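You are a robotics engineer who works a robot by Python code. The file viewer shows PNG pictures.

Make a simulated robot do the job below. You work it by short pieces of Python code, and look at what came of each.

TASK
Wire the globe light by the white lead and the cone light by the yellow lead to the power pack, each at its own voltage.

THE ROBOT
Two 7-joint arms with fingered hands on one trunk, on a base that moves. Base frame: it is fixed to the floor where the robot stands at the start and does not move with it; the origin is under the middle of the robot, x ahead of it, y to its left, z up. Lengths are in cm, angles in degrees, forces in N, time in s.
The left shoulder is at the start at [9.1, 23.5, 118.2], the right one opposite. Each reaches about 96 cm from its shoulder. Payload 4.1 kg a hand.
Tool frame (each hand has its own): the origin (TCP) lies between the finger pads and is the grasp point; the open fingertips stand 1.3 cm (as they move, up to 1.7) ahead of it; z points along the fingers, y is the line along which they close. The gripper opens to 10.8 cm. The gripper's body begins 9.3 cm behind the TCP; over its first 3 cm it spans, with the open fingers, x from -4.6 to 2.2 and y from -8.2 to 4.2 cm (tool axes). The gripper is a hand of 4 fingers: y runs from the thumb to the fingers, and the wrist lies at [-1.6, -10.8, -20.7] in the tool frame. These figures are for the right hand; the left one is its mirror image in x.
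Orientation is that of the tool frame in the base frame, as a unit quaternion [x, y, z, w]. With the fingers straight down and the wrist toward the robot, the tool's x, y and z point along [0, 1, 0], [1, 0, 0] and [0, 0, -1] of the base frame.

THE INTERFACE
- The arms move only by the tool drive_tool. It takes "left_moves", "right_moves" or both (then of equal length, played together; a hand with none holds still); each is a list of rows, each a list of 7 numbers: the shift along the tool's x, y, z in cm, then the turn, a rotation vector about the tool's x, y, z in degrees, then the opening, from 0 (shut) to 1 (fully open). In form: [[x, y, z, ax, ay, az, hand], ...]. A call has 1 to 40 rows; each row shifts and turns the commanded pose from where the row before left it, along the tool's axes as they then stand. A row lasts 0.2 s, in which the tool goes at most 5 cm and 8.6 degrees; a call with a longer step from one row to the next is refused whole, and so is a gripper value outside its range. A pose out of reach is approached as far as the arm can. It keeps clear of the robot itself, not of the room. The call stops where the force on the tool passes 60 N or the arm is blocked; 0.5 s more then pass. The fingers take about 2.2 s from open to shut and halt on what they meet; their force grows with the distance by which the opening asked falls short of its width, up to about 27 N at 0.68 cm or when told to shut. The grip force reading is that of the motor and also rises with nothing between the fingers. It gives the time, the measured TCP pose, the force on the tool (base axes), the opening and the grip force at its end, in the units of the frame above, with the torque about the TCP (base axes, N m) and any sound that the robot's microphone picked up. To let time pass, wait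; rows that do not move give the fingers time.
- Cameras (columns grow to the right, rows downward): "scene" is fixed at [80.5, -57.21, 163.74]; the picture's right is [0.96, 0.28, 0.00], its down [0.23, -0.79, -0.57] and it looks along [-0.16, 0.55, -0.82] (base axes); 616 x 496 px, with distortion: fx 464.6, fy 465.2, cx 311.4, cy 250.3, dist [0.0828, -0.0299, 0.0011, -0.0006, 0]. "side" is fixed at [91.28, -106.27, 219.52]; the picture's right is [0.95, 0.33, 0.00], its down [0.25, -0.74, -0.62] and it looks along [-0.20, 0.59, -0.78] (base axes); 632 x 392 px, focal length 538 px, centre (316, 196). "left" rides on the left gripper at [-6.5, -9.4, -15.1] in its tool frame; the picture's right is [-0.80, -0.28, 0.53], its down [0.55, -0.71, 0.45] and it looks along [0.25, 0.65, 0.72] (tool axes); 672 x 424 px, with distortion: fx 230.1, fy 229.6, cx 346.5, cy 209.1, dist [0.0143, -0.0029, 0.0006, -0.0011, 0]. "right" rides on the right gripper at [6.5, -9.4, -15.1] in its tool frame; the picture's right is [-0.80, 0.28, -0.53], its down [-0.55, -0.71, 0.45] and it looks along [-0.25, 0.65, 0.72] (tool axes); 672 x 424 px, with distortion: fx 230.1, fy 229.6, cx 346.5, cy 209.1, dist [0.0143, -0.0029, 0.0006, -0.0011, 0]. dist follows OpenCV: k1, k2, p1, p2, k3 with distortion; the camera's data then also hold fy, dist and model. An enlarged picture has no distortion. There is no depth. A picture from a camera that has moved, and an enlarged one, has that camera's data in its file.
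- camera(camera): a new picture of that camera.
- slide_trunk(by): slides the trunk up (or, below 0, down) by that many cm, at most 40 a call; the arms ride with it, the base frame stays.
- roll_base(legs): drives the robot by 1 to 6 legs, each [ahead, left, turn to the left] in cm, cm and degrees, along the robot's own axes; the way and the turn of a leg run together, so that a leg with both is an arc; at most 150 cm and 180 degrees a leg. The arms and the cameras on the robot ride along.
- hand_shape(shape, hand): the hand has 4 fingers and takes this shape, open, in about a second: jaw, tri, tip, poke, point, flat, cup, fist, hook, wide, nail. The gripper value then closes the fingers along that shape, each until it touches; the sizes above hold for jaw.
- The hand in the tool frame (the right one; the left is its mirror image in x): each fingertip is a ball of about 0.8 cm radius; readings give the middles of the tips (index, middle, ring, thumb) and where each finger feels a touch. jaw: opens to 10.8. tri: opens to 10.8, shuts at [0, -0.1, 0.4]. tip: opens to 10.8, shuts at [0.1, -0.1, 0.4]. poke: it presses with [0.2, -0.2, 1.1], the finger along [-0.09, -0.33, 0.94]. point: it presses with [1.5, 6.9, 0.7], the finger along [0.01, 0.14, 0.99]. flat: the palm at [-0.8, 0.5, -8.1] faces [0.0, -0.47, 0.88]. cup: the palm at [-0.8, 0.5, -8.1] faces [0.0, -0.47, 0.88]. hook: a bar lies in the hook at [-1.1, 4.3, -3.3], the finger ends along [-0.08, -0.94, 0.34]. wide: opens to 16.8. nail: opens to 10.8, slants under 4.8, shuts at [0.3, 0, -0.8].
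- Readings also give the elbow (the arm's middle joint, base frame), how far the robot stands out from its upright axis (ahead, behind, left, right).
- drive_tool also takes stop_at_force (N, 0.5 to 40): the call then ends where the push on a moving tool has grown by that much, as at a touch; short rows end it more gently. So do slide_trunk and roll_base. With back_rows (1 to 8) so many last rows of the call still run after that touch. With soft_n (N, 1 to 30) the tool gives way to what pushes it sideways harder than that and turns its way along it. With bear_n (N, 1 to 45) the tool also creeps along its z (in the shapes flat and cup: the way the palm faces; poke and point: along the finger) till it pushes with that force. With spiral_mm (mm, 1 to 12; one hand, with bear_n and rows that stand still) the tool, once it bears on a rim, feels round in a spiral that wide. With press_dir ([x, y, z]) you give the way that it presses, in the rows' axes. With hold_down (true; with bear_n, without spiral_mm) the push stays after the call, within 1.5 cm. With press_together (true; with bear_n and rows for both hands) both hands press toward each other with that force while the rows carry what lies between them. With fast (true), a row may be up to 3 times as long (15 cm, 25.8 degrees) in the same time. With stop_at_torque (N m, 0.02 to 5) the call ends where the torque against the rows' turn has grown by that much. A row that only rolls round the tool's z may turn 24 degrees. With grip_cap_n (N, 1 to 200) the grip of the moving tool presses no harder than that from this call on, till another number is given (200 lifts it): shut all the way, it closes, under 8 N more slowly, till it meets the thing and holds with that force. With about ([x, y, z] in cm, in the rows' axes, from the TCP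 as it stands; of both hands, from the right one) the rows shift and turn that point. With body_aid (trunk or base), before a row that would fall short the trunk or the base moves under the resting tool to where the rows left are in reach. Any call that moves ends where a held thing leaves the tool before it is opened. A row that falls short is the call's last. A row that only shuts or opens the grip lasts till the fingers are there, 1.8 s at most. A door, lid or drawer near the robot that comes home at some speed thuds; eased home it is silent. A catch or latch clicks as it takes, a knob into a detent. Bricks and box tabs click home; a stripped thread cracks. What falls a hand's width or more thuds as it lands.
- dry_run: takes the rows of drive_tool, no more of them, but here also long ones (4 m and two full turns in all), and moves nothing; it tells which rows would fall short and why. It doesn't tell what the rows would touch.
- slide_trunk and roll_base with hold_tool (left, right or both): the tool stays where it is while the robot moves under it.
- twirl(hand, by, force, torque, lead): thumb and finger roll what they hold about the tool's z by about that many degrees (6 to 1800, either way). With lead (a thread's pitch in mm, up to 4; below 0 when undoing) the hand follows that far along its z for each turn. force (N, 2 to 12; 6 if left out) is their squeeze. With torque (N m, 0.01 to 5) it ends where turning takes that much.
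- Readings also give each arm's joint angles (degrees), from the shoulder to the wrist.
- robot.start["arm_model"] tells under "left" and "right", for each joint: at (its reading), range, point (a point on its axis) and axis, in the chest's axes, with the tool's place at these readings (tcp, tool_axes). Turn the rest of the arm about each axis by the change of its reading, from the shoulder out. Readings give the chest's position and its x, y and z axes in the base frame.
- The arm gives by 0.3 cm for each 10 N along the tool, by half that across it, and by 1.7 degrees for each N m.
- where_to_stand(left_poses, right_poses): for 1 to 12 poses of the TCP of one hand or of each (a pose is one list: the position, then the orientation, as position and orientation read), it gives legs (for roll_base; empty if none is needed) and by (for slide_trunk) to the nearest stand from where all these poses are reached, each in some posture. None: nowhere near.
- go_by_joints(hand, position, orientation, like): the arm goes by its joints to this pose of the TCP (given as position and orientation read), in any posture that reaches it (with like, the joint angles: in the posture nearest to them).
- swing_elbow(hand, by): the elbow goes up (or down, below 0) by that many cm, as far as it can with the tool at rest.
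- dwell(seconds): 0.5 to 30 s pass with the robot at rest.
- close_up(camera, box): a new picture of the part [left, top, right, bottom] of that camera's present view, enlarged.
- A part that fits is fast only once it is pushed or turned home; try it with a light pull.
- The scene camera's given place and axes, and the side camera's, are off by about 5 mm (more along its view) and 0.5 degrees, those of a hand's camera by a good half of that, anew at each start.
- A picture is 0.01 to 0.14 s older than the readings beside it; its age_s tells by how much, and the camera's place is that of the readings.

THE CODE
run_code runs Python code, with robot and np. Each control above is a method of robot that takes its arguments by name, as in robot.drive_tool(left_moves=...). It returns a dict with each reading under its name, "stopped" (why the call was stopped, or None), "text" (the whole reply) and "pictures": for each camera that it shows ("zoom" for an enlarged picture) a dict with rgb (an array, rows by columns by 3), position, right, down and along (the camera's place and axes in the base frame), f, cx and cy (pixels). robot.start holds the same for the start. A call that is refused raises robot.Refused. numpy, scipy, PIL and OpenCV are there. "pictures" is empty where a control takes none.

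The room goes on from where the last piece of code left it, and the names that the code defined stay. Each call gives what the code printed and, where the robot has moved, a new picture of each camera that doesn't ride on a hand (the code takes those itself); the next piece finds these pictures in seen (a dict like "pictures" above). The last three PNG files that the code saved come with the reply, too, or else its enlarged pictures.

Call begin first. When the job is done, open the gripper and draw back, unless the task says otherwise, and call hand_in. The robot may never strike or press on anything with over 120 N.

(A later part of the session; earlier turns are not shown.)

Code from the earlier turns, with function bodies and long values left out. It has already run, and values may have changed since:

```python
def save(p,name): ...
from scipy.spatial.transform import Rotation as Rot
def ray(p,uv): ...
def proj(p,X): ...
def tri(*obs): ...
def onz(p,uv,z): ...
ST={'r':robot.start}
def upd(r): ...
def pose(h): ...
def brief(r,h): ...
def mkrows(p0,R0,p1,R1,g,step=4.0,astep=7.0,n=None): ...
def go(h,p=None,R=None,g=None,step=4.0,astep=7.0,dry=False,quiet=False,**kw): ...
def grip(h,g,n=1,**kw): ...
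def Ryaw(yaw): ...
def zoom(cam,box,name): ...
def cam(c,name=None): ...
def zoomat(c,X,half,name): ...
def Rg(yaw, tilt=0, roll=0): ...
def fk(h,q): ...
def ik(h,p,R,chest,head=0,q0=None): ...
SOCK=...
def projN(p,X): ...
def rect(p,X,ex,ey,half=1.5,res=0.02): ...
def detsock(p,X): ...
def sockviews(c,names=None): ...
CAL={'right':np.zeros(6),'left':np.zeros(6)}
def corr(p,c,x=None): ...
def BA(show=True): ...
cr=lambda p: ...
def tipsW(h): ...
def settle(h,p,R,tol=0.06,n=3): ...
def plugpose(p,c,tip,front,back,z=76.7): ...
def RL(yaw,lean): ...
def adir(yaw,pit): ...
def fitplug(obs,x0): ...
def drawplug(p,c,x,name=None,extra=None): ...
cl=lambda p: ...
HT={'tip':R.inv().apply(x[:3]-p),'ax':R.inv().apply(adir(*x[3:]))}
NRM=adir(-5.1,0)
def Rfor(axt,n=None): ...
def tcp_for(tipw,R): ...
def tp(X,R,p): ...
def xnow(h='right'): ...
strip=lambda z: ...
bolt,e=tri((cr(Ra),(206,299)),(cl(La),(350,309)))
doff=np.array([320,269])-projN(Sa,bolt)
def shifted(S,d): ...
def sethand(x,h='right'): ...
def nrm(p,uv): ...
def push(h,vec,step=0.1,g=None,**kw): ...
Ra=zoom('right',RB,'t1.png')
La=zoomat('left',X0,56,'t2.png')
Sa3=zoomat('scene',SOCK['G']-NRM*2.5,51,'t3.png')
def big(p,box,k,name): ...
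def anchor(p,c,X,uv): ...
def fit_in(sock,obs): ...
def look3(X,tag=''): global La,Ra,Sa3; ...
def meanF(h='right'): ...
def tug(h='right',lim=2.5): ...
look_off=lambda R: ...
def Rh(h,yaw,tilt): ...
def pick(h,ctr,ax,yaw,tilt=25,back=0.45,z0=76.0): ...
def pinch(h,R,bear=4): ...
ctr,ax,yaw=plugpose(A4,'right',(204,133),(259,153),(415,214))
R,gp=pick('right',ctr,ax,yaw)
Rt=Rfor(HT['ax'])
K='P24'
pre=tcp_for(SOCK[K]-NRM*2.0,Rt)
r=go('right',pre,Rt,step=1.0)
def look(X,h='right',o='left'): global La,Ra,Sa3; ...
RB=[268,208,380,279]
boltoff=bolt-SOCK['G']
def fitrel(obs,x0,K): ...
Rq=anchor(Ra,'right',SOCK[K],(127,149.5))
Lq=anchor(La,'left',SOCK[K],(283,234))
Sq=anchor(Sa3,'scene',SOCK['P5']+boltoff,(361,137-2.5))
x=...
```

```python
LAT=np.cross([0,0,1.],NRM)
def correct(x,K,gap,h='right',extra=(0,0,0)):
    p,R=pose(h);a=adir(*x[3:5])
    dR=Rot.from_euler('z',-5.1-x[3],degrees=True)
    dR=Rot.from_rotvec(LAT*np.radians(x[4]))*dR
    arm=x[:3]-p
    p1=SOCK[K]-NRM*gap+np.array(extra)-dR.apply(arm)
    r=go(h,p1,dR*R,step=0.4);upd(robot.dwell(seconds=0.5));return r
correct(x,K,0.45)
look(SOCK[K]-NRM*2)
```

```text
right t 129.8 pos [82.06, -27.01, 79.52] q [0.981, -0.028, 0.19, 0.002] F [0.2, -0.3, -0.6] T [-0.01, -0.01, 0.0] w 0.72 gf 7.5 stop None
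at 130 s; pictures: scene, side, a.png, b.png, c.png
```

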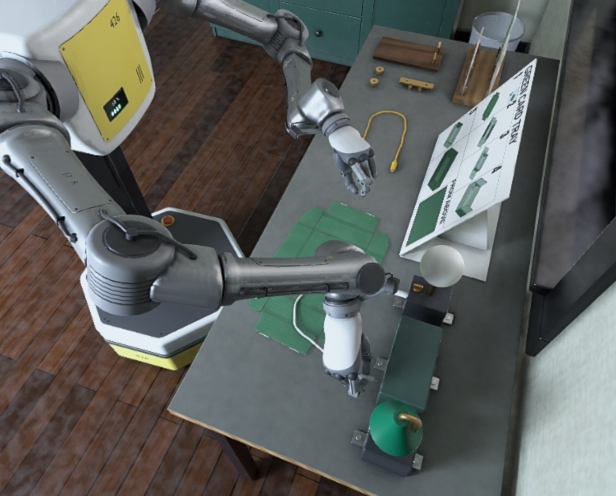

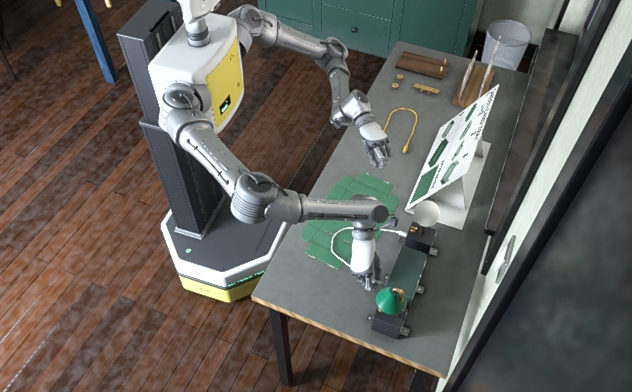

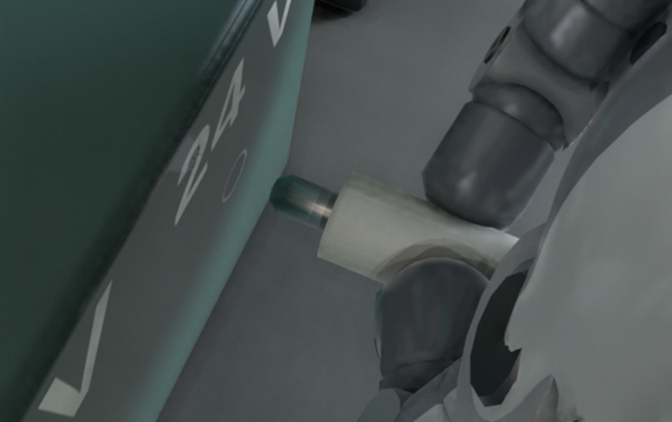

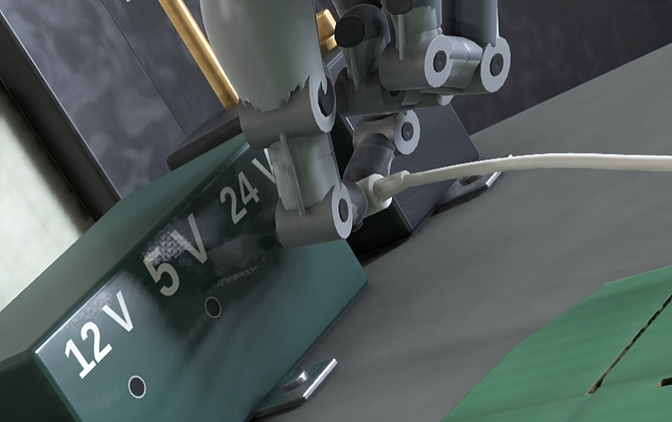

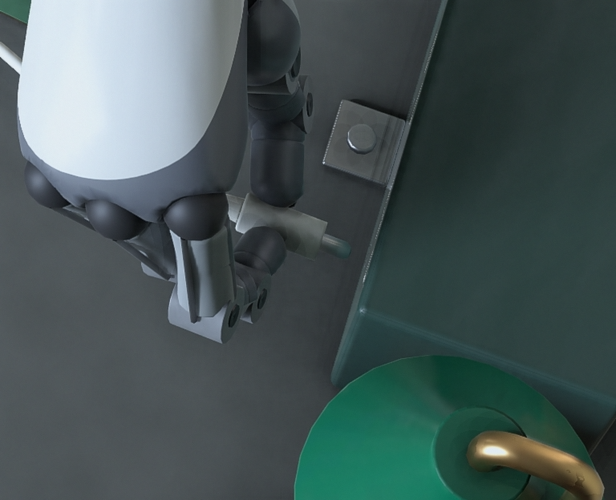

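```python
Rq=anchor(Ra,'right',SOCK[K],(235,175));Lq=anchor(La,'left',SOCK[K],(283,234));Sq=anchor(Sa3,'scene',SOCK['P5']+boltoff,(361,137-2.5))
x=fitrel([(Rq,'tip',(269,191)),(Rq,'front',(335,216)),(Lq,'back',(378,193)),(Lq,'relief',(405,179)),(Sq,'tip',(350,251)),(Sq,'front',(321,239)),(Sq,'back',(244,214))],xnow(),K)
d=SOCK[K]-x[:3];d=d-NRM*(d@NRM);print(d)
if np.linalg.norm(d)<0.2:
    r=push('right',d+NRM*0.3,step=0.1)
    r=push('right',NRM*0.8,step=0.07,stop_at_force=5);print(r['right_fingertips'],r.get('right_touch'))
    look(SOCK[K]-NRM*2)
```

```text
fit [ 84.6  -27.17  80.1   -4.7    0.85] res [-0.02 -0.01 -0.05  0.01  0.02 -0.05  0.04  0.02  0.05  0.01  0.04  0.05 -0.07 -0.08]
before wall 0.49  left 0.04  up 0.03  dyaw 0.4 pitch 0.8
[-0.   -0.04 -0.03]
right t 131.6 pos [82.26, -27.16, 79.47] q [0.981, -0.028, 0.19, 0.002] F [0.5, -0.3, -0.5] T [0.01, -0.01, 0.02] w 0.69 gf 7.9 stop None
  moved [ 0.24 -0.15 -0.02] []
right t 134.7 pos [82.66, -27.36, 79.65] q [0.981, -0.029, 0.19, 0.002] F [-1.7, -2.2, 0.2] T [0.02, -0.04, -0.04] w 0.42 gf 15.5 stop stopped in row 12 (right hand): the force on the tool changed by as much as was asked; the commanded pose now lies on the row's line, as far along as the tool got
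  moved [ 0.4  -0.2   0.18] []
[[0.47, 1.05, -0.79], [-0.89, -0.33, -6.28], [-2.64, -0.4, -7.1], [0.19, -0.98, -0.99]] [[0.3, 0.61, -0.36], None, None, [0.13, -0.55, -0.34]]
at 135 s; pictures: scene, side, a.png, b.png, c.png
```

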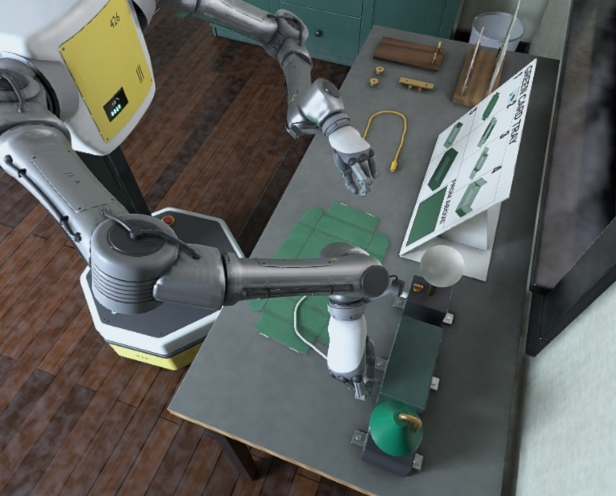

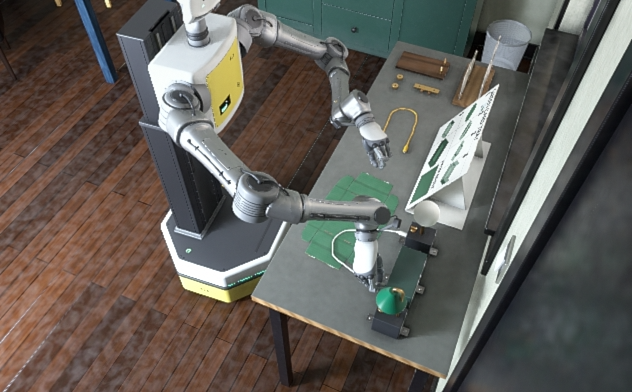

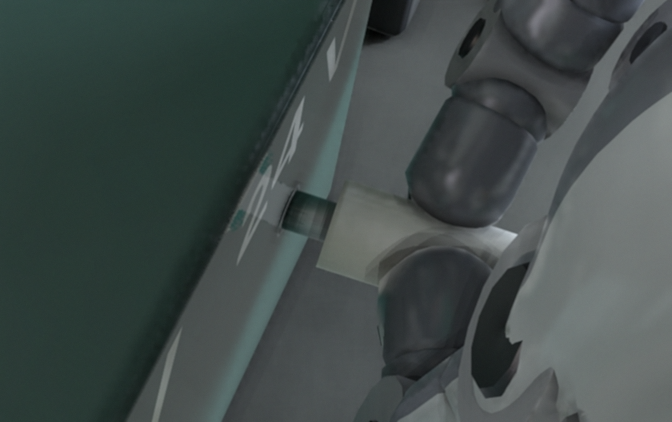

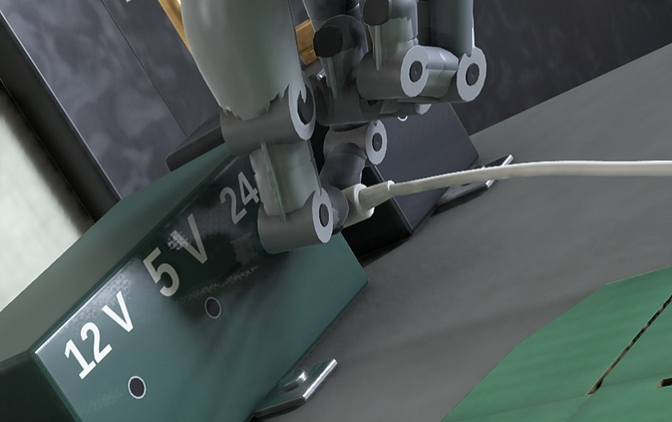

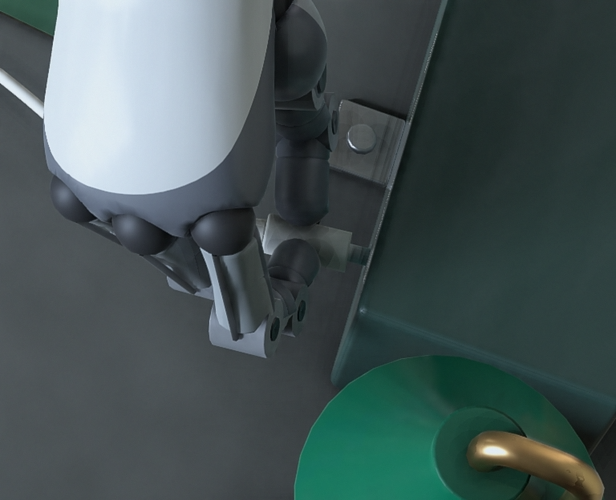

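```python
Rq=anchor(Ra,'right',SOCK[K],(287,210));Lq=anchor(La,'left',SOCK[K],(283,234));Sq=anchor(Sa3,'scene',SOCK['P5']+boltoff,(361,137-2.5))
v=fit_in(SOCK[K],[(Lq,'back',(361,203)),(Lq,'relief',(390,188)),(Rq,'front',(332,226)),(Sq,'front',(348,252)),(Sq,'back',(268,232))])
dl=2.3*np.radians(v[1]+5.1);dz=2.3*np.radians(v[2]);print(dl,dz)
r=push('right',LAT*np.clip(dl,-.15,.15)*0.7+[0,0,np.clip(dz,-.15,.15)]+NRM*0.1,step=0.07)
r=push('right',NRM*0.7,step=0.07,stop_at_force=14,grip_cap_n=20);print(r['right_fingertips'],r.get('right_touch'))
look(SOCK[K]-NRM*2)
```

```text
depth,yaw,pitch [ 0.36 -0.73  2.81] res [ 0.03 -0.07  0.    0.04 -0.07 -0.02  0.02  0.05 -0.06 -0.04]
0.1752282085436152 0.11298591141323802
right t 135.8 pos [82.91, -27.21, 79.52] q [0.981, -0.029, 0.19, 0.003] F [-5.1, -2.6, -0.5] T [-0.01, -0.01, -0.01] w 0.45 gf 15.9 stop None
  moved [ 0.25  0.15 -0.13] []
right t 138.1 pos [83.12, -27.25, 79.63] q [0.981, -0.031, 0.191, 0.004] F [-15.5, -2.3, 0.3] T [0.04, -0.04, -0.14] w 0.59 gf 19.9 stop None
  moved [ 0.21 -0.04  0.11] []
[[0.47, 1.05, -0.79], [-0.89, -0.33, -6.28], [-2.64, -0.4, -7.1], [0.18, -0.99, -1.01]] [[0.52, 0.64, -0.24], None, None, [0.08, -0.43, -0.45]]
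at 138 s; pictures: scene, side, a.png, b.png, c.png
```

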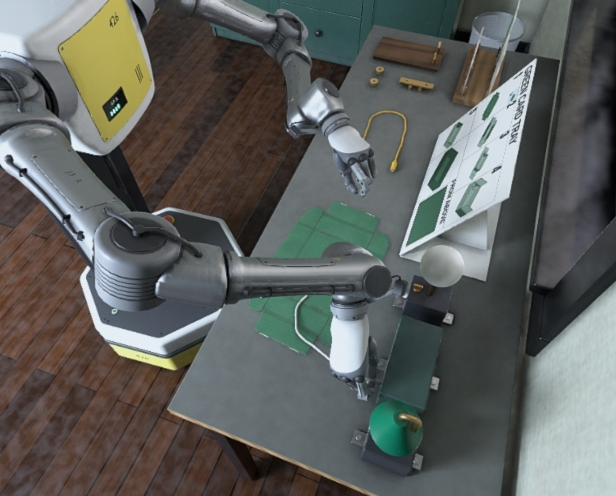

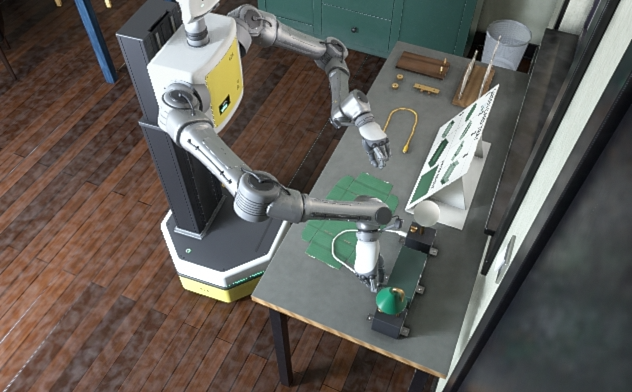

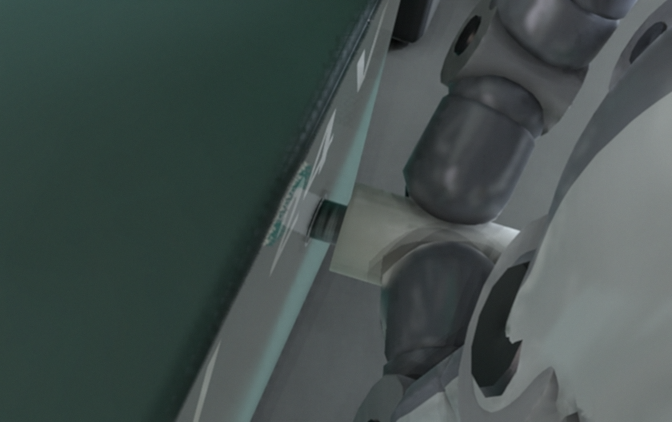

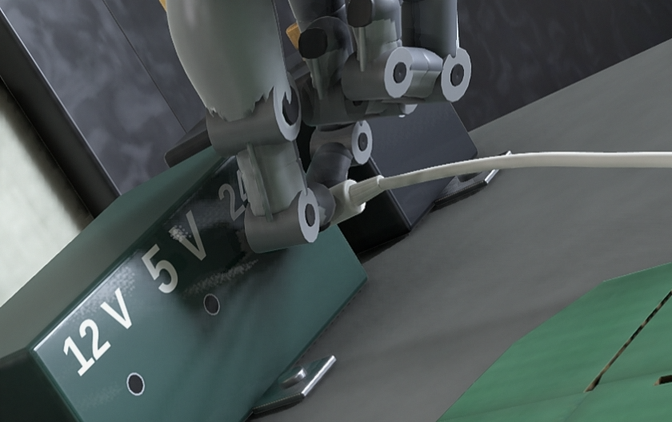

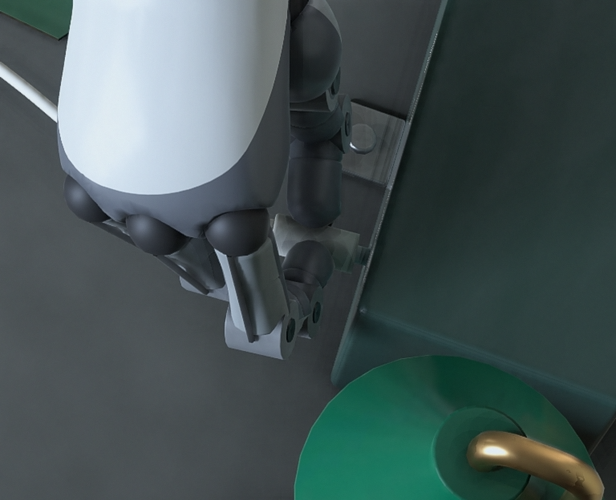

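```python
r=push('right',NRM*0.45,step=0.05,stop_at_force=8,grip_cap_n=22);print(r['right_fingertips'],r.get('right_touch'))
look(SOCK[K]-NRM*2)
```

```text
right t 140.0 pos [83.85, -27.14, 79.79] q [0.981, -0.03, 0.19, 0.004] F [-13.5, -1.1, 2.1] T [0.01, -0.05, -0.05] w 0.51 gf 22.1 stop None
  moved [0.73 0.11 0.16] ['heard: snap']
[[0.19, 0.94, -0.85], [-0.89, -0.33, -6.28], [-2.64, -0.4, -7.1], [0.2, -1.0, -0.93]] [[0.06, 0.59, -0.46], None, None, [-0.19, -0.53, -0.29]]
at 140 s; pictures: scene, side, a.png, b.png, c.png
```

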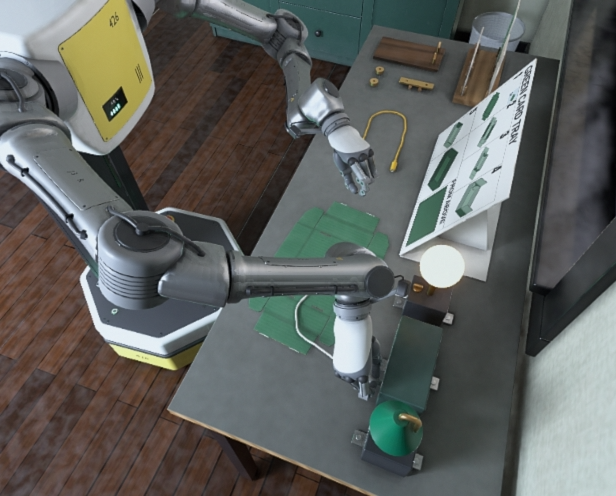

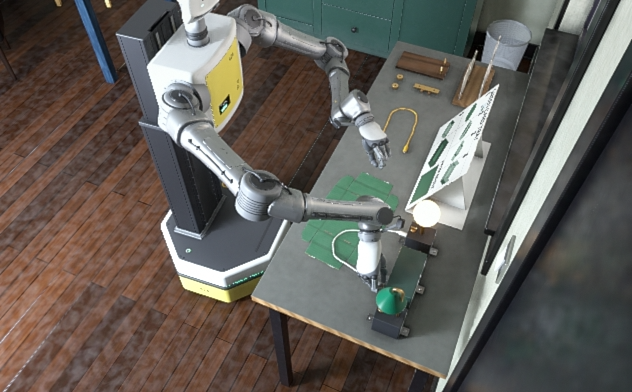

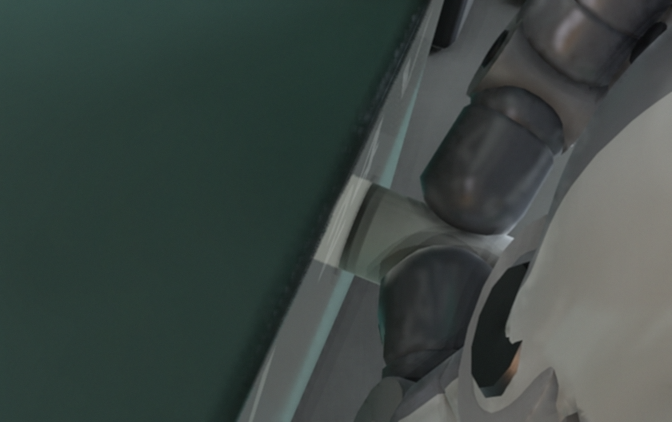

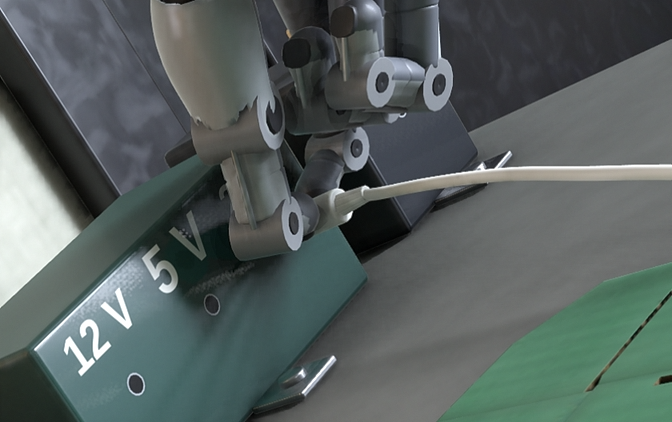

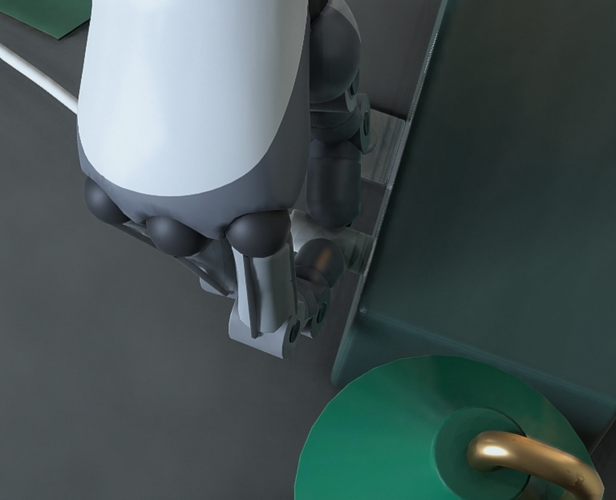

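```python
tug()
r=push('right',NRM*0.08)
r=grip('right',0.26,n=3,grip_cap_n=200)
r=push('right',-NRM*0.8+[0,0,0.4],step=0.5)
r=push('right',-NRM*3+[0,0,6],step=1.5)
r=go('right',[70,-36,98],Rg(0,25))
zoom('scene',[250,250,460,440],'a.png');zoom('scene',[320,80,440,190],'b.png')
```

```text
right t 141.1 pos [83.84, -27.13, 79.79] q [0.981, -0.03, 0.19, 0.003] F [-9.2, -2.3, 2.6] T [0.01, -0.09, -0.05] w 0.51 gf 21.3 stop None
  moved [-0.01  0.01  0.  ] []
right t 142.3 pos [83.84, -27.13, 79.79] q [0.981, -0.029, 0.192, 0.003] F [-6.5, -3.0, 2.0] T [0.02, -0.09, -0.04] w 0.51 gf 22.8 stop None
  moved [0. 0. 0.] []
right t 143.2 pos [83.83, -27.13, 79.79] q [0.981, -0.028, 0.193, 0.003] F [0.4, -2.3, 2.5] T [0.0, -0.08, -0.05] w 0.51 gf 21.7 stop None
  moved [-0.01  0.    0.  ] []
right t 144.2 pos [83.81, -27.14, 79.8] q [0.981, -0.028, 0.193, 0.003] F [2.3, -2.0, 0.8] T [-0.01, -0.05, -0.02] w 0.52 gf 21.9 stop None
  moved [-0.02 -0.01  0.01] []
pull 2.5257786791963057
right t 145.2 pos [83.81, -27.14, 79.8] q [0.981, -0.028, 0.193, 0.003] F [1.8, -3.3, 1.1] T [0.01, -0.04, -0.06] w 0.52 gf 21.7 stop None
  moved [ 0.    0.   -0.01] []
right t 146.9 pos [83.71, -27.04, 79.55] q [0.981, -0.028, 0.191, 0.004] F [0.1, 0.3, 1.1] T [-0.02, -0.02, 0.06] w 2.85 gf 0.1 stop None
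right t 147.7 pos [82.92, -27.13, 80.05] q [0.981, -0.028, 0.191, 0.004] F [-0.5, 0.8, -0.7] T [0.0, 0.0, -0.01] w 2.85 gf 0.1 stop None
  moved [-0.79 -0.09  0.5 ] []
right t 149.2 pos [80.0, -26.74, 86.02] q [0.981, -0.028, 0.191, 0.002] F [-0.5, -0.1, 0.1] T [0.0, 0.0, -0.01] w 2.85 gf 0.0 stop None
  moved [-2.92  0.39  5.97] []
right t 150.7 pos [69.84, -36.13, 98.2] q [0.976, -0.002, 0.217, 0.001] F [0.3, -0.2, 0.4] T [-0.01, -0.02, -0.01] w 2.85 gf 0.1 stop None
at 151 s; pictures: scene, side, a.png, b.png
```

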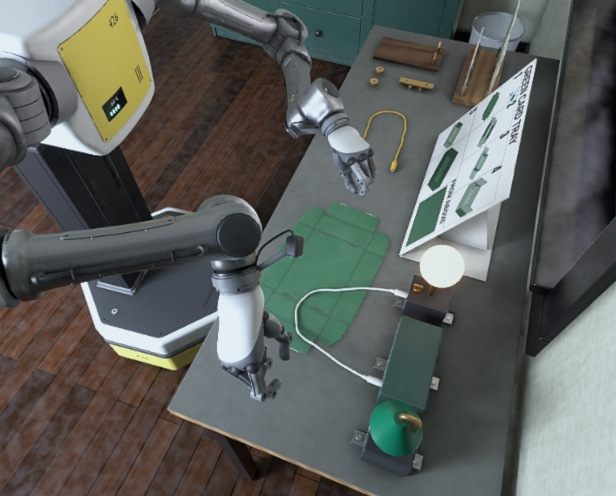

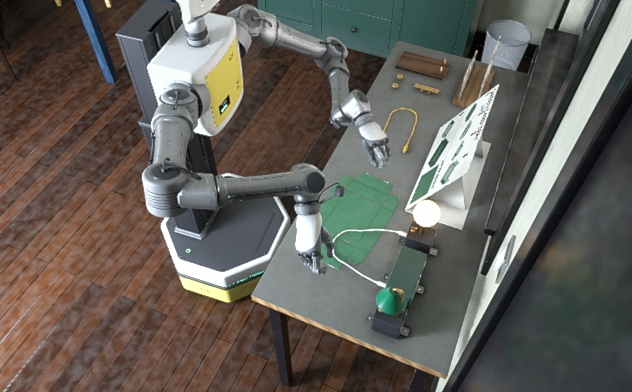

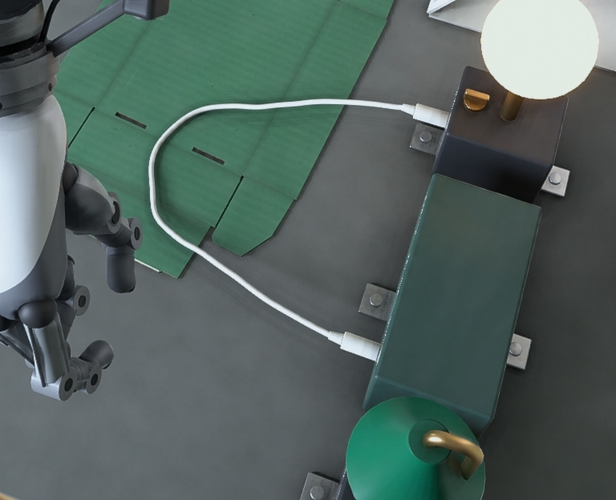

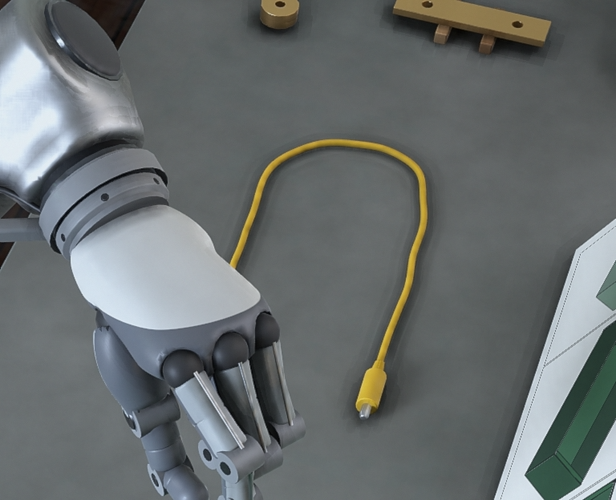

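```python
CALL_obs=CAL['left'].copy();CAL['left']=np.zeros(6)
r=go('left',[68,18,94],RL(-25,20))
R=Rh('left',-90,25);print(R.as_matrix())
cY=np.array([66.7,32.3,76.7])
d=go('left',cY+[3,3.2,6],R,dry=True)
r=go('left',cY+[3,3.2,12],R,g=0.26)
r=go('left',cY+[3,3.2,5],R);upd(robot.dwell(seconds=0.5));print(ST['r']['left_joint angles'])
A5=zoomat('left',cY,56,'a.png');S5=zoomat('scene',cY,51,'b.png')
```

```text
left t 151.9 pos [67.91, 17.93, 94.09] q [0.831, 0.528, 0.094, 0.148] F [1.0, 0.2, -0.2] T [0.01, -0.02, 0.0] w 2.19 gf 0.0 stop None
[[ 0.    1.    0.  ]
 [ 0.91 -0.   -0.42]
 [-0.42  0.   -0.91]]
every row is in reach
left fingertips at the last pose, as now bent (base frame): [[71.4, 36.0, 83.4], [69.2, 38.8, 86.8], [68.8, 40.8, 86.9], [67.7, 36.2, 83.4]]
left t 153.5 pos [69.58, 35.61, 88.55] q [0.688, 0.692, -0.155, 0.153] F [0.2, 0.1, 0.5] T [-0.01, 0.03, -0.01] w 2.85 gf 0.1 stop None
left t 154.4 pos [69.61, 35.74, 81.59] q [0.692, 0.69, -0.153, 0.152] F [0.2, -1.3, 0.3] T [0.01, 0.01, 0.01] w 2.85 gf 0.1 stop None
[31.6, 63.2, -43.2, 119.7, 44.9, -52.4, 69.9]
at 155 s; pictures: scene, side, a.png, b.png
```

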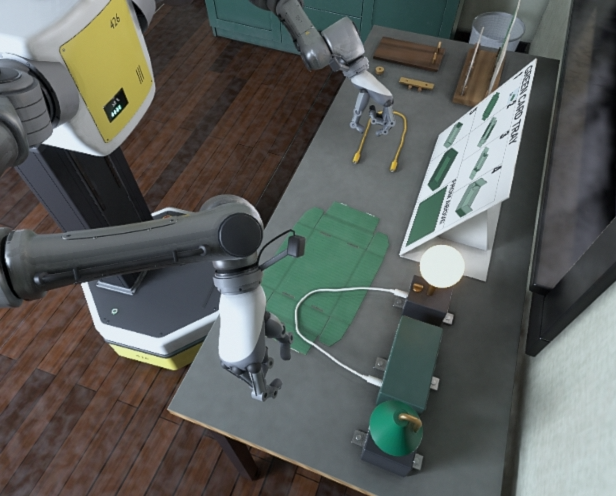

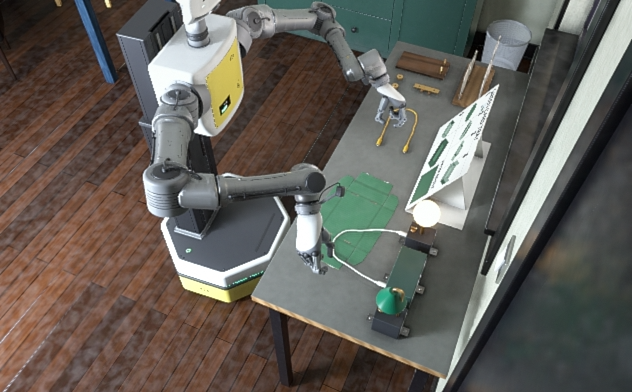

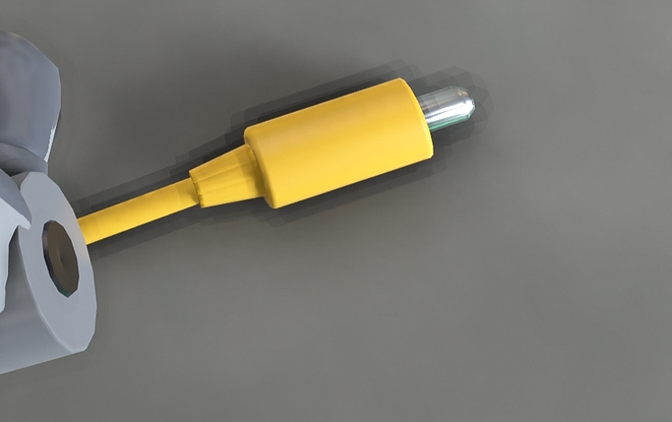

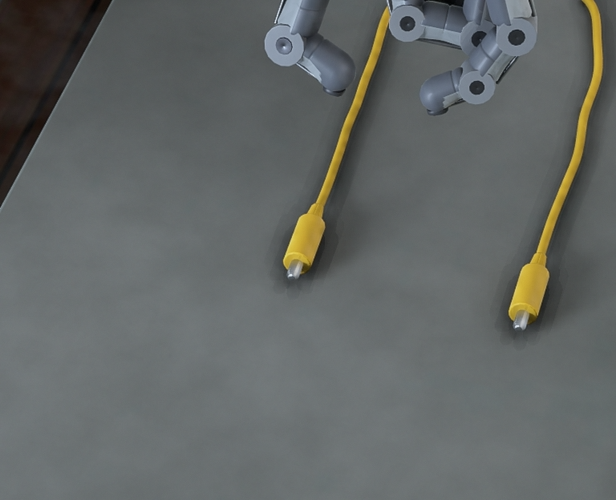

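```python
ctr,ax,yaw=plugpose(A5,'left',(475,102),(417,118),(260,167))
LB=[313,208,425,279]
R,gp=pick('left',ctr,ax,yaw,back=0.3)
zoom('left',LB,'a.png');zoomat('scene',gp,51,'b.png')
```

```text
tip [67.52 29.65 76.7 ] front [67.59 30.58 76.7 ] back [67.7  33.11 76.7 ] yaw -93.1 len 0.9285931038842072 2.5335156180551
pinch [67.66 32.14 76.7 ] tcp [67.68 31.93 75.89]
left t 155.7 pos [67.65, 32.11, 80.12] q [0.707, 0.674, -0.155, 0.148] F [0.6, -0.4, 0.9] T [0.01, -0.02, 0.02] w 2.85 gf 0.1 stop None
left t 156.3 pos [67.78, 31.79, 77.38] q [0.71, 0.67, -0.158, 0.15] F [-0.3, 0.8, -0.1] T [-0.03, 0.0, 0.01] w 2.85 gf 0.0 stop None
left t 159.1 pos [67.61, 31.94, 76.27] q [0.709, 0.67, -0.157, 0.151] F [-0.4, -0.3, 0.4] T [0.03, 0.02, 0.03] w 2.88 gf 0.0 stop stopped in row 11 (left hand): the force on the tool changed by as much as was asked; the commanded pose now lies on the row's line, as far along as the tool got
  moved [-0.17  0.15 -1.11] []
[[69.86 32.07 77.09]
 [65.43 32.41 77.06]] [None, None, None, [0.46, -1.66, -0.08]]
at 159 s; pictures: scene, side, a.png, b.png
```

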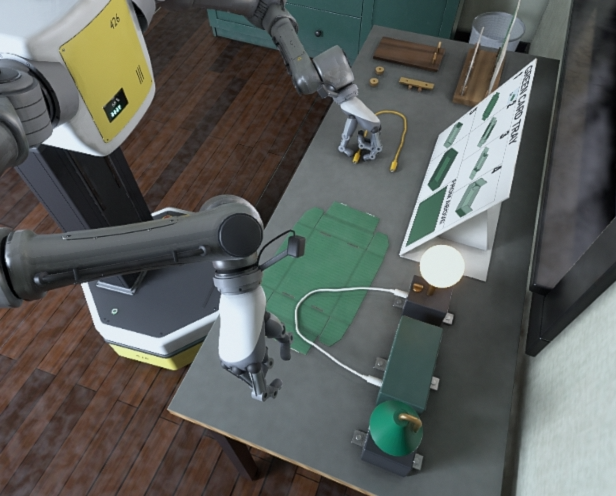

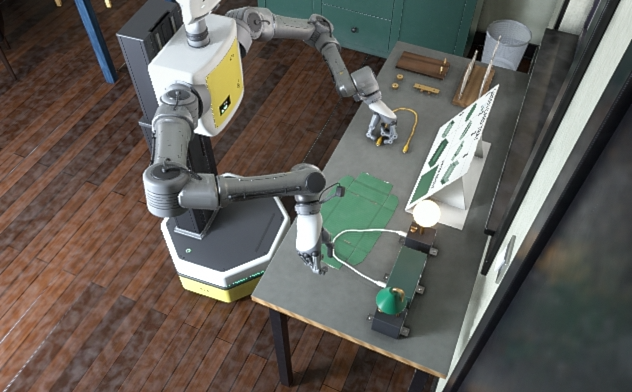

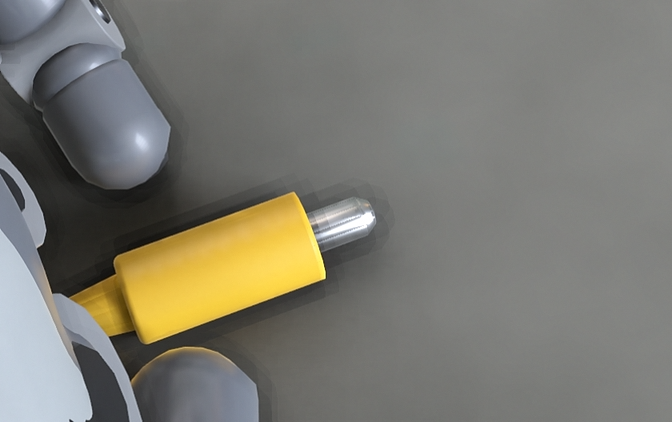

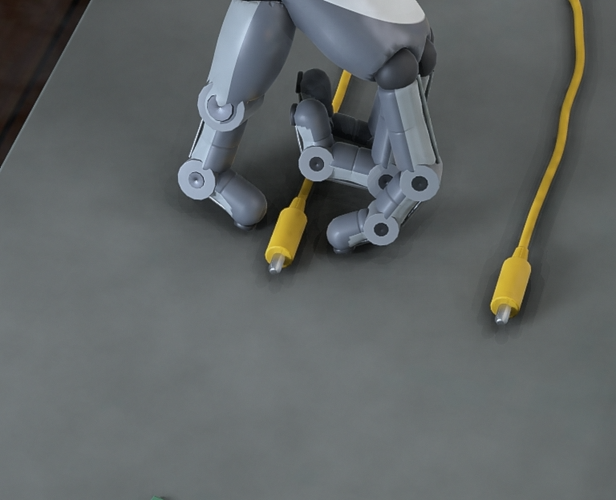

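```python
r=push('left',[0,0,0.3],step=0.3)
r=push('left',ax*0.6+[-0.2,0,0],step=0.3)
r=push('left',[0,0,-0.8],step=0.12,stop_at_force=2.0)
pinch('left',R)
LB=[300,208,412,279]
zoom('left',LB,'a.png')
r=push('left',[0,0,3.2],step=0.8);print(r.get('left_touch'),r['left_fingertips'])
for cap in [10,16]:
    r=grip('left',0.0,n=4,grip_cap_n=cap);print(r.get('left_touch'),r['left_fingertips'])
zoom('left',LB,'b.png');zoomat('scene',pose('left')[0],51,'c.png')
```

```text
left t 159.7 pos [67.78, 31.81, 76.4] q [0.709, 0.67, -0.157, 0.151] F [-0.1, 0.0, 0.8] T [0.02, -0.01, 0.0] w 2.87 gf 0.0 stop None
  moved [ 0.17 -0.13  0.13] []
left t 160.5 pos [67.54, 31.38, 76.41] q [0.709, 0.67, -0.157, 0.151] F [-0.1, -0.4, 0.0] T [0.02, 0.0, -0.01] w 2.87 gf 0.1 stop None
  moved [-0.24 -0.43  0.01] []
left t 162.1 pos [67.43, 31.26, 76.2] q [0.709, 0.67, -0.157, 0.151] F [1.1, -0.1, 0.0] T [-0.03, 0.03, 0.0] w 2.88 gf 0.1 stop stopped in row 5 (left hand): the force on the tool changed by as much as was asked; the commanded pose now lies on the row's line, as far along as the tool got
  moved [-0.11 -0.12 -0.21] []
left t 162.9 pos [67.48, 31.24, 76.17] q [0.71, 0.67, -0.157, 0.151] F [-0.5, -0.6, 3.7] T [0.06, 0.04, 0.0] w 2.9 gf 0.0 stop None
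left t 164.2 pos [67.69, 31.13, 76.03] q [0.71, 0.67, -0.158, 0.151] F [-0.6, -2.1, 4.7] T [-0.01, 0.03, -0.02] w 0.96 gf 5.1 stop None
[[68.85 31.18 76.87]
 [66.38 31.46 76.9 ]] [[-0.07, 0.61, -0.37], None, None, [0.26, -0.7, -0.31]] [[-0.25, 1.16, -0.81], [0.93, -0.4, -5.17], [2.71, -0.74, -5.95], [-0.14, -1.32, -0.9]]
left t 165.6 pos [67.54, 31.23, 79.02] q [0.709, 0.67, -0.158, 0.15] F [0.8, -0.5, -0.5] T [0.01, 0.01, -0.02] w 0.84 gf 2.8 stop None
  moved [-0.15  0.1   2.99] []
[[-0.21, 0.58, -0.63], None, None, [-0.08, -0.6, -0.7]] [[-0.25, 1.16, -0.81], [0.89, -0.42, -5.86], [2.65, -0.61, -6.75], [-0.14, -1.32, -0.9]]
left t 166.5 pos [67.54, 31.21, 79.0] q [0.71, 0.67, -0.158, 0.15] F [0.6, -0.2, -0.3] T [-0.04, -0.03, -0.02] w 0.79 gf 4.9 stop None
[[-0.15, 0.54, -0.58], None, None, [-0.13, -0.64, -0.7]] [[-0.33, 1.1, -0.69], [0.87, -0.23, -5.98], [2.7, -0.55, -6.76], [-0.25, -1.19, -0.96]]
left t 167.4 pos [67.54, 31.21, 79.0] q [0.71, 0.67, -0.158, 0.15] F [0.8, -0.4, -0.7] T [-0.01, 0.02, 0.03] w 0.66 gf 7.5 stop None
[[-0.22, 0.62, -0.57], None, None, [-0.11, -0.56, -0.7]] [[-0.33, 1.1, -0.69], [0.86, -0.31, -6.29], [2.66, -0.42, -7.03], [-0.25, -1.19, -0.96]]
at 167 s; pictures: scene, side, a.png, b.png, c.png
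```

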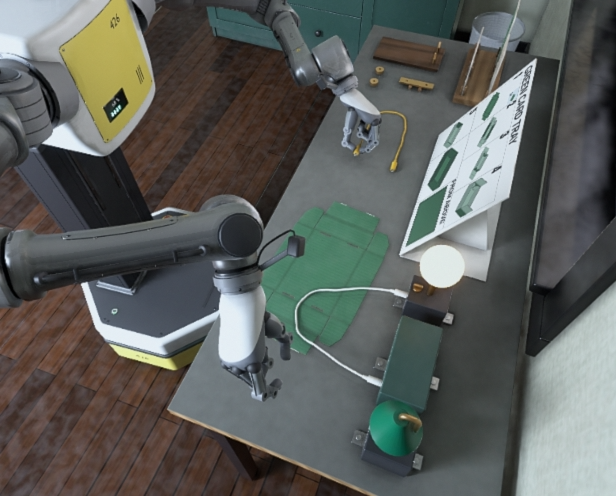

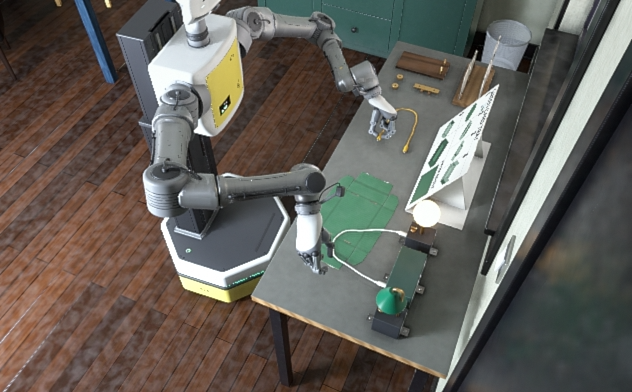

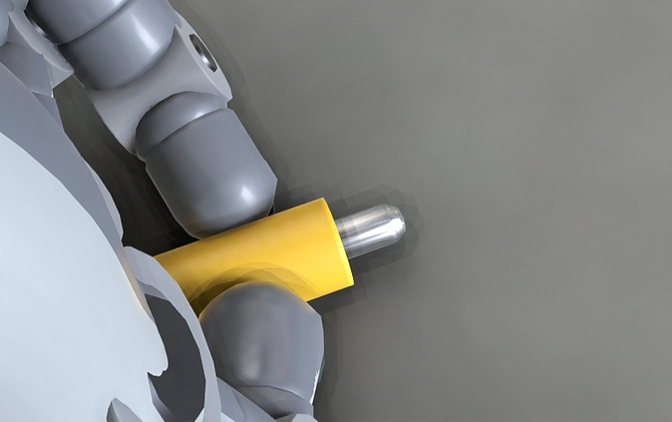

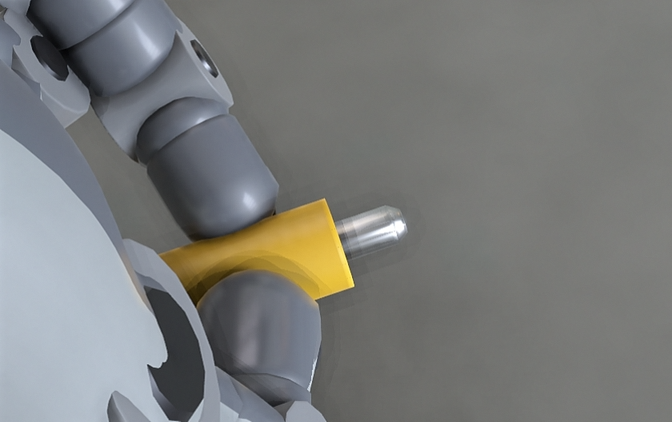

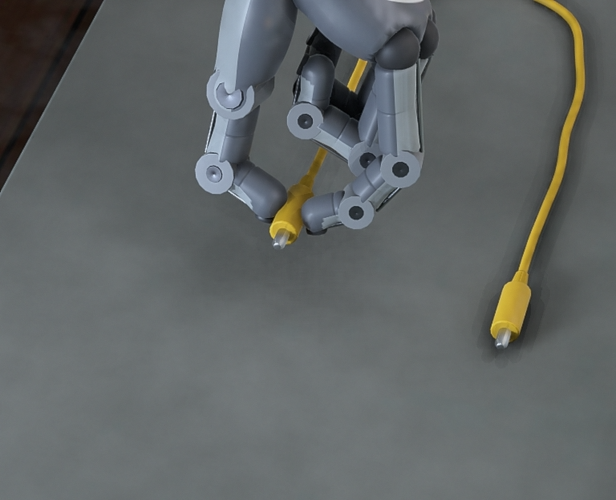

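```python
for ch in [[7.5,12,112],[7.5,0,112],[7.5,-8,112],[7.5,-15,112],[10,-20,112]]:
    print(ch)
    for p,R_ in [([68,-32,76.2],Rh('left',-35,25)),([68,-20,100],Rh('left',-70,35)),([68,0,128],Rh('left',-90,60))]:
        q,m,e,el=ik('left',p,R_,np.array(ch,float));print('   ',q.round(),round(m,1),round(e,2),el)
d=go('left',[70,32,105],Rh('left',-90,40),dry=True)
d=go('left',[70,32,128],Rh('left',-90,65),dry=True)
d=go('right',[45,-45,105],Rg(45,10),dry=True)
```

```text
[7.5, 12, 112]
    [  92.  -23. -101.   51.   57.  -76.  164.] 0.0 101.8 [ 43.49   9.38 106.66]
    [ 96.   4. -79.  87.  42. -81. 141.] 27.1 0.0 [ 52.54  22.88 115.06]
    [ 80.  27. -30. 112.  53. -80. 109.] 31.7 0.0 [ 54.06  41.47 111.48]
[7.5, 0, 112]
    [  89.  -23. -102.   48.   57.  -84.  162.] 0.0 13.51 [ 43.47  -2.07 104.92]
    [ 89.  21. -78. 108.  39. -85. 141.] 30.1 0.01 [ 54.62  22.79 113.98]
    [ 72.  40. -20. 119.  65. -80. 102.] 25.3 0.01 [ 51.13  38.92 109.83]
[7.5, -8, 112]
    [  67.  -13.  -79.   63.   23. -102.  151.] 9.8 0.02 [45.28 -2.   95.71]
    [ 85.  32. -77. 119.  38. -84. 140.] 24.8 0.01 [ 53.91  22.78 113.67]
    [ 67.  51. -15. 119.  76. -76.  96.] 24.6 0.01 [ 47.17  37.93 110.24]
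[7.5, -15, 112]
    [  58.   -4.  -74.   79.   13. -108.  146.] 7.2 0.02 [45.75 -2.08 91.4 ]
    [ 81.  42. -76. 126.  38. -82. 138.] 17.5 0.01 [ 51.85  22.74 113.57]
    [ 64.  64. -15. 117.  88. -68.  89.] 26.5 0.01 [ 41.45  37.42 112.73]
[10, -20, 112]
    [  49.    1.  -71.   90.    4. -113.  141.] 1.6 0.02 [46.15 -2.72 87.24]
    [ 77.  50. -73. 135.  37. -83. 137.] 9.2 0.03 [ 51.95  22.67 112.67]
    [ 59.  74. -12. 119.  98. -63.  84.] 25.3 0.01 [ 38.19  36.6  114.52]
every row is in reach
left fingertips at the last pose, as now bent (base frame): [[71.2, 32.2, 105.8], [69.8, 36.8, 109.3], [69.7, 38.6, 108.7], [68.9, 32.4, 105.9]]
every row is in reach
left fingertips at the last pose, as now bent (base frame): [[71.2, 32.5, 128.6], [69.8, 38.1, 129.9], [69.7, 39.5, 128.6], [68.9, 32.7, 128.6]]
every row is in reach
right fingertips at the last pose, as now bent (base frame): [[46.4, -46.5, 105.7], [43.3, -45.9, 109.8], [41.7, -47.0, 110.3], [43.2, -43.4, 105.8]]
at 167 s; pictures: scene, side
```

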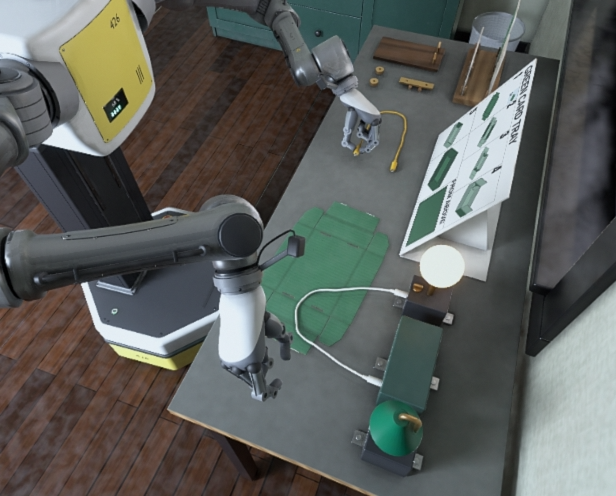

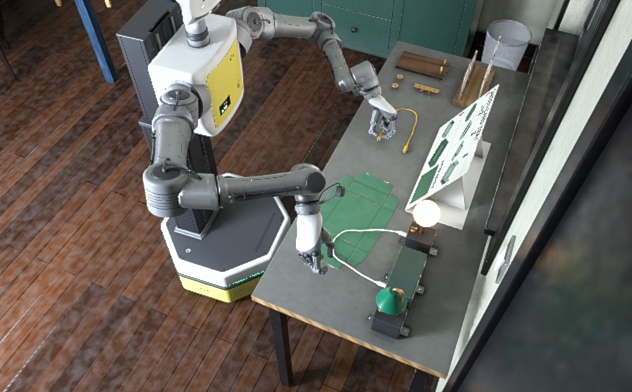

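```python
for ch in [[7.5,0,112],[7.5,-8,112],[7.5,-15,112],[7.5,-25,112]]:
    print(ch)
    for hd in [-35,-50]:
      for q0 in ([95,40,-115,80,80,-85,120],[85,40,-110,80,120,-80,20],[90,30,-100,80,-100,80,-20]):
        q,m,e,el=ik('left',[68,-31,76.2],Rh('left',hd,25),np.array(ch,float),q0=q0);print('   ',hd,q.round(),round(m,1),round(e,2),el)
for dy in [20,28]:
    for hd in [-35,-50]:
        d=go('left',[68,-31+dy,79],Rh('left',hd,25),dry=True)
```

```text
[7.5, 0, 112]
    -35 [  88.  -23. -102.   47.   57.  -85.  161.] 0.0 6.31 [ 43.47  -2.02 104.75]
    -35 [  88.  -23. -102.   47.   57.  -85.  161.] 0.0 6.31 [ 43.47  -2.02 104.75]
    -35 [  84.  -23.  -70.   32. -149.   86.  -43.] 0.0 13.36 [ 43.53  -1.82 104.4 ]
    -50 [ 76. -17. -89.  56.  33. -85. 147.] 6.1 0.02 [ 45.34   2.59 100.01]
    -50 [ 76. -17. -89.  56.  33. -85. 147.] 6.1 0.02 [ 45.34   2.59 100.01]
    -50 [  90.  -18.  -88.   38. -131.   75.  -46.] 4.8 0.02 [ 45.6   -0.37 107.23]
[7.5, -8, 112]
    -35 [  67.  -11.  -80.   66.   23. -103.  152.] 11.6 0.02 [45.79 -0.87 95.47]
    -35 [  69.  -11.  -82.   67.   26. -102.  154.] 12.4 0.02 [46.46 -0.74 96.5 ]
    -35 [  92.  -11.  -94.   51. -124.   85.  -29.] 12.5 0.01 [ 48.65  -4.54 108.98]
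    -50 [ 71.  -3. -88.  78.  28. -93. 149.] 20.1 0.04 [49.21  3.49 98.2 ]
    -50 [ 69.  -3. -85.  77.  25. -94. 146.] 19.5 0.01 [48.58  3.51 96.87]
    -50 [  90.   -4.  -93.   62. -131.   78.  -36.] 19.3 0.01 [ 50.86  -0.48 109.3 ]
[7.5, -15, 112]
    -35 [  63.    0.  -81.   83.   22. -107.  154.] 8.1 0.02 [48.19 -0.39 94.31]
    -35 [  61.   -1.  -78.   82.   18. -108.  150.] 7.4 0.04 [47.26 -0.61 92.91]
    -35 [  94.   -0. -100.   67. -121.   83.  -21.] 22.9 0.01 [ 51.81  -5.91 111.99]
    -50 [ 63.   6. -83.  90.  20. -98. 144.] 17.4 0.01 [49.26  3.64 94.67]
    -50 [ 63.   6. -83.  90.  20. -98. 144.] 17.4 0.01 [49.26  3.64 94.67]
    -50 [  91.    6.  -97.   77. -130.   78.  -30.] 29.1 0.0 [ 53.19  -1.71 111.64]
[7.5, -25, 112]
    -35 [  57.   14.  -79.   99.   18. -110.  151.] 5.4 0.02 [48.23 -0.48 92.32]
    -35 [  53.   12.  -74.   98.   12. -111.  145.] 4.3 0.06 [46.52 -1.09 89.84]
    -35 [  97.   12. -108.   85. -120.   79.  -13.] 35.0 0.0 [ 53.88  -8.95 116.12]
    -50 [ 63.  22. -87. 106.  21. -96. 148.] 18.8 0.02 [50.33  3.67 96.74]
    -50 [ 59.  20. -82. 105.  17. -98. 143.] 17.1 0.01 [49.03  3.59 94.23]
    -50 [ 100.   15. -112.   91. -127.   68.  -17.] 35.0 0.0 [ 53.99  -7.24 118.42]
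every row is in reach
left fingertips at the last pose, as now bent (base frame): [[68.6, -10.0, 79.8], [65.0, -9.2, 84.4], [63.4, -8.2, 84.3], [67.2, -11.8, 80.0]]
every row is in reach
left fingertips at the last pose, as now bent (base frame): [[68.8, -10.2, 79.8], [65.5, -8.5, 84.4], [64.2, -7.1, 84.2], [67.0, -11.6, 79.9]]
every row is in reach
left fingertips at the last pose, as now bent (base frame): [[68.7, -2.1, 79.8], [65.0, -1.2, 84.4], [63.4, -0.2, 84.3], [67.2, -3.8, 80.0]]
every row is in reach
left fingertips at the last pose, as now bent (base frame): [[68.9, -2.2, 79.8], [65.6, -0.5, 84.4], [64.3, 0.9, 84.2], [67.0, -3.6, 79.9]]
at 167 s; pictures: scene, side
```

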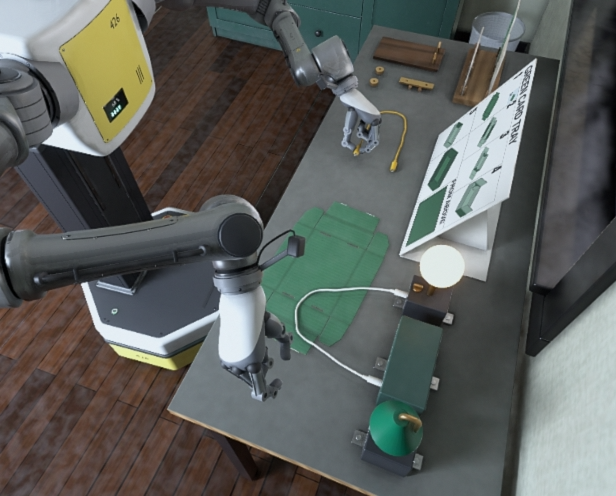

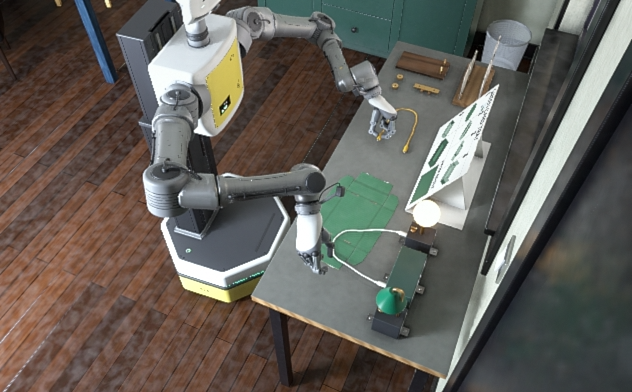

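```python
r=go('right',[48,-40,104],Rg(45,10))
r=go('left',[69,35,92],Rh('left',-90,35),step=2)
r=go('left',[70,35,106],Rh('left',-90,52),step=2)
zoom('left',LB,'a.png');zoom('side',[310,0,510,190],'b.png')
```

```text
right t 169.3 pos [47.91, -39.82, 103.93] q [0.919, 0.385, 0.081, -0.03] F [-0.3, 0.6, 0.3] T [0.02, 0.01, -0.02] w 2.85 gf 0.0 stop None
left t 171.2 pos [68.99, 34.93, 91.92] q [0.675, 0.674, -0.212, 0.212] F [0.8, -0.6, 0.6] T [0.0, 0.0, -0.03] w 0.62 gf 7.6 stop None
left t 173.3 pos [70.06, 35.16, 106.08] q [0.636, 0.635, -0.311, 0.308] F [0.1, -0.1, -0.3] T [0.01, -0.01, 0.01] w 0.63 gf 7.3 stop None
at 174 s; pictures: scene, side, a.png, b.png
```

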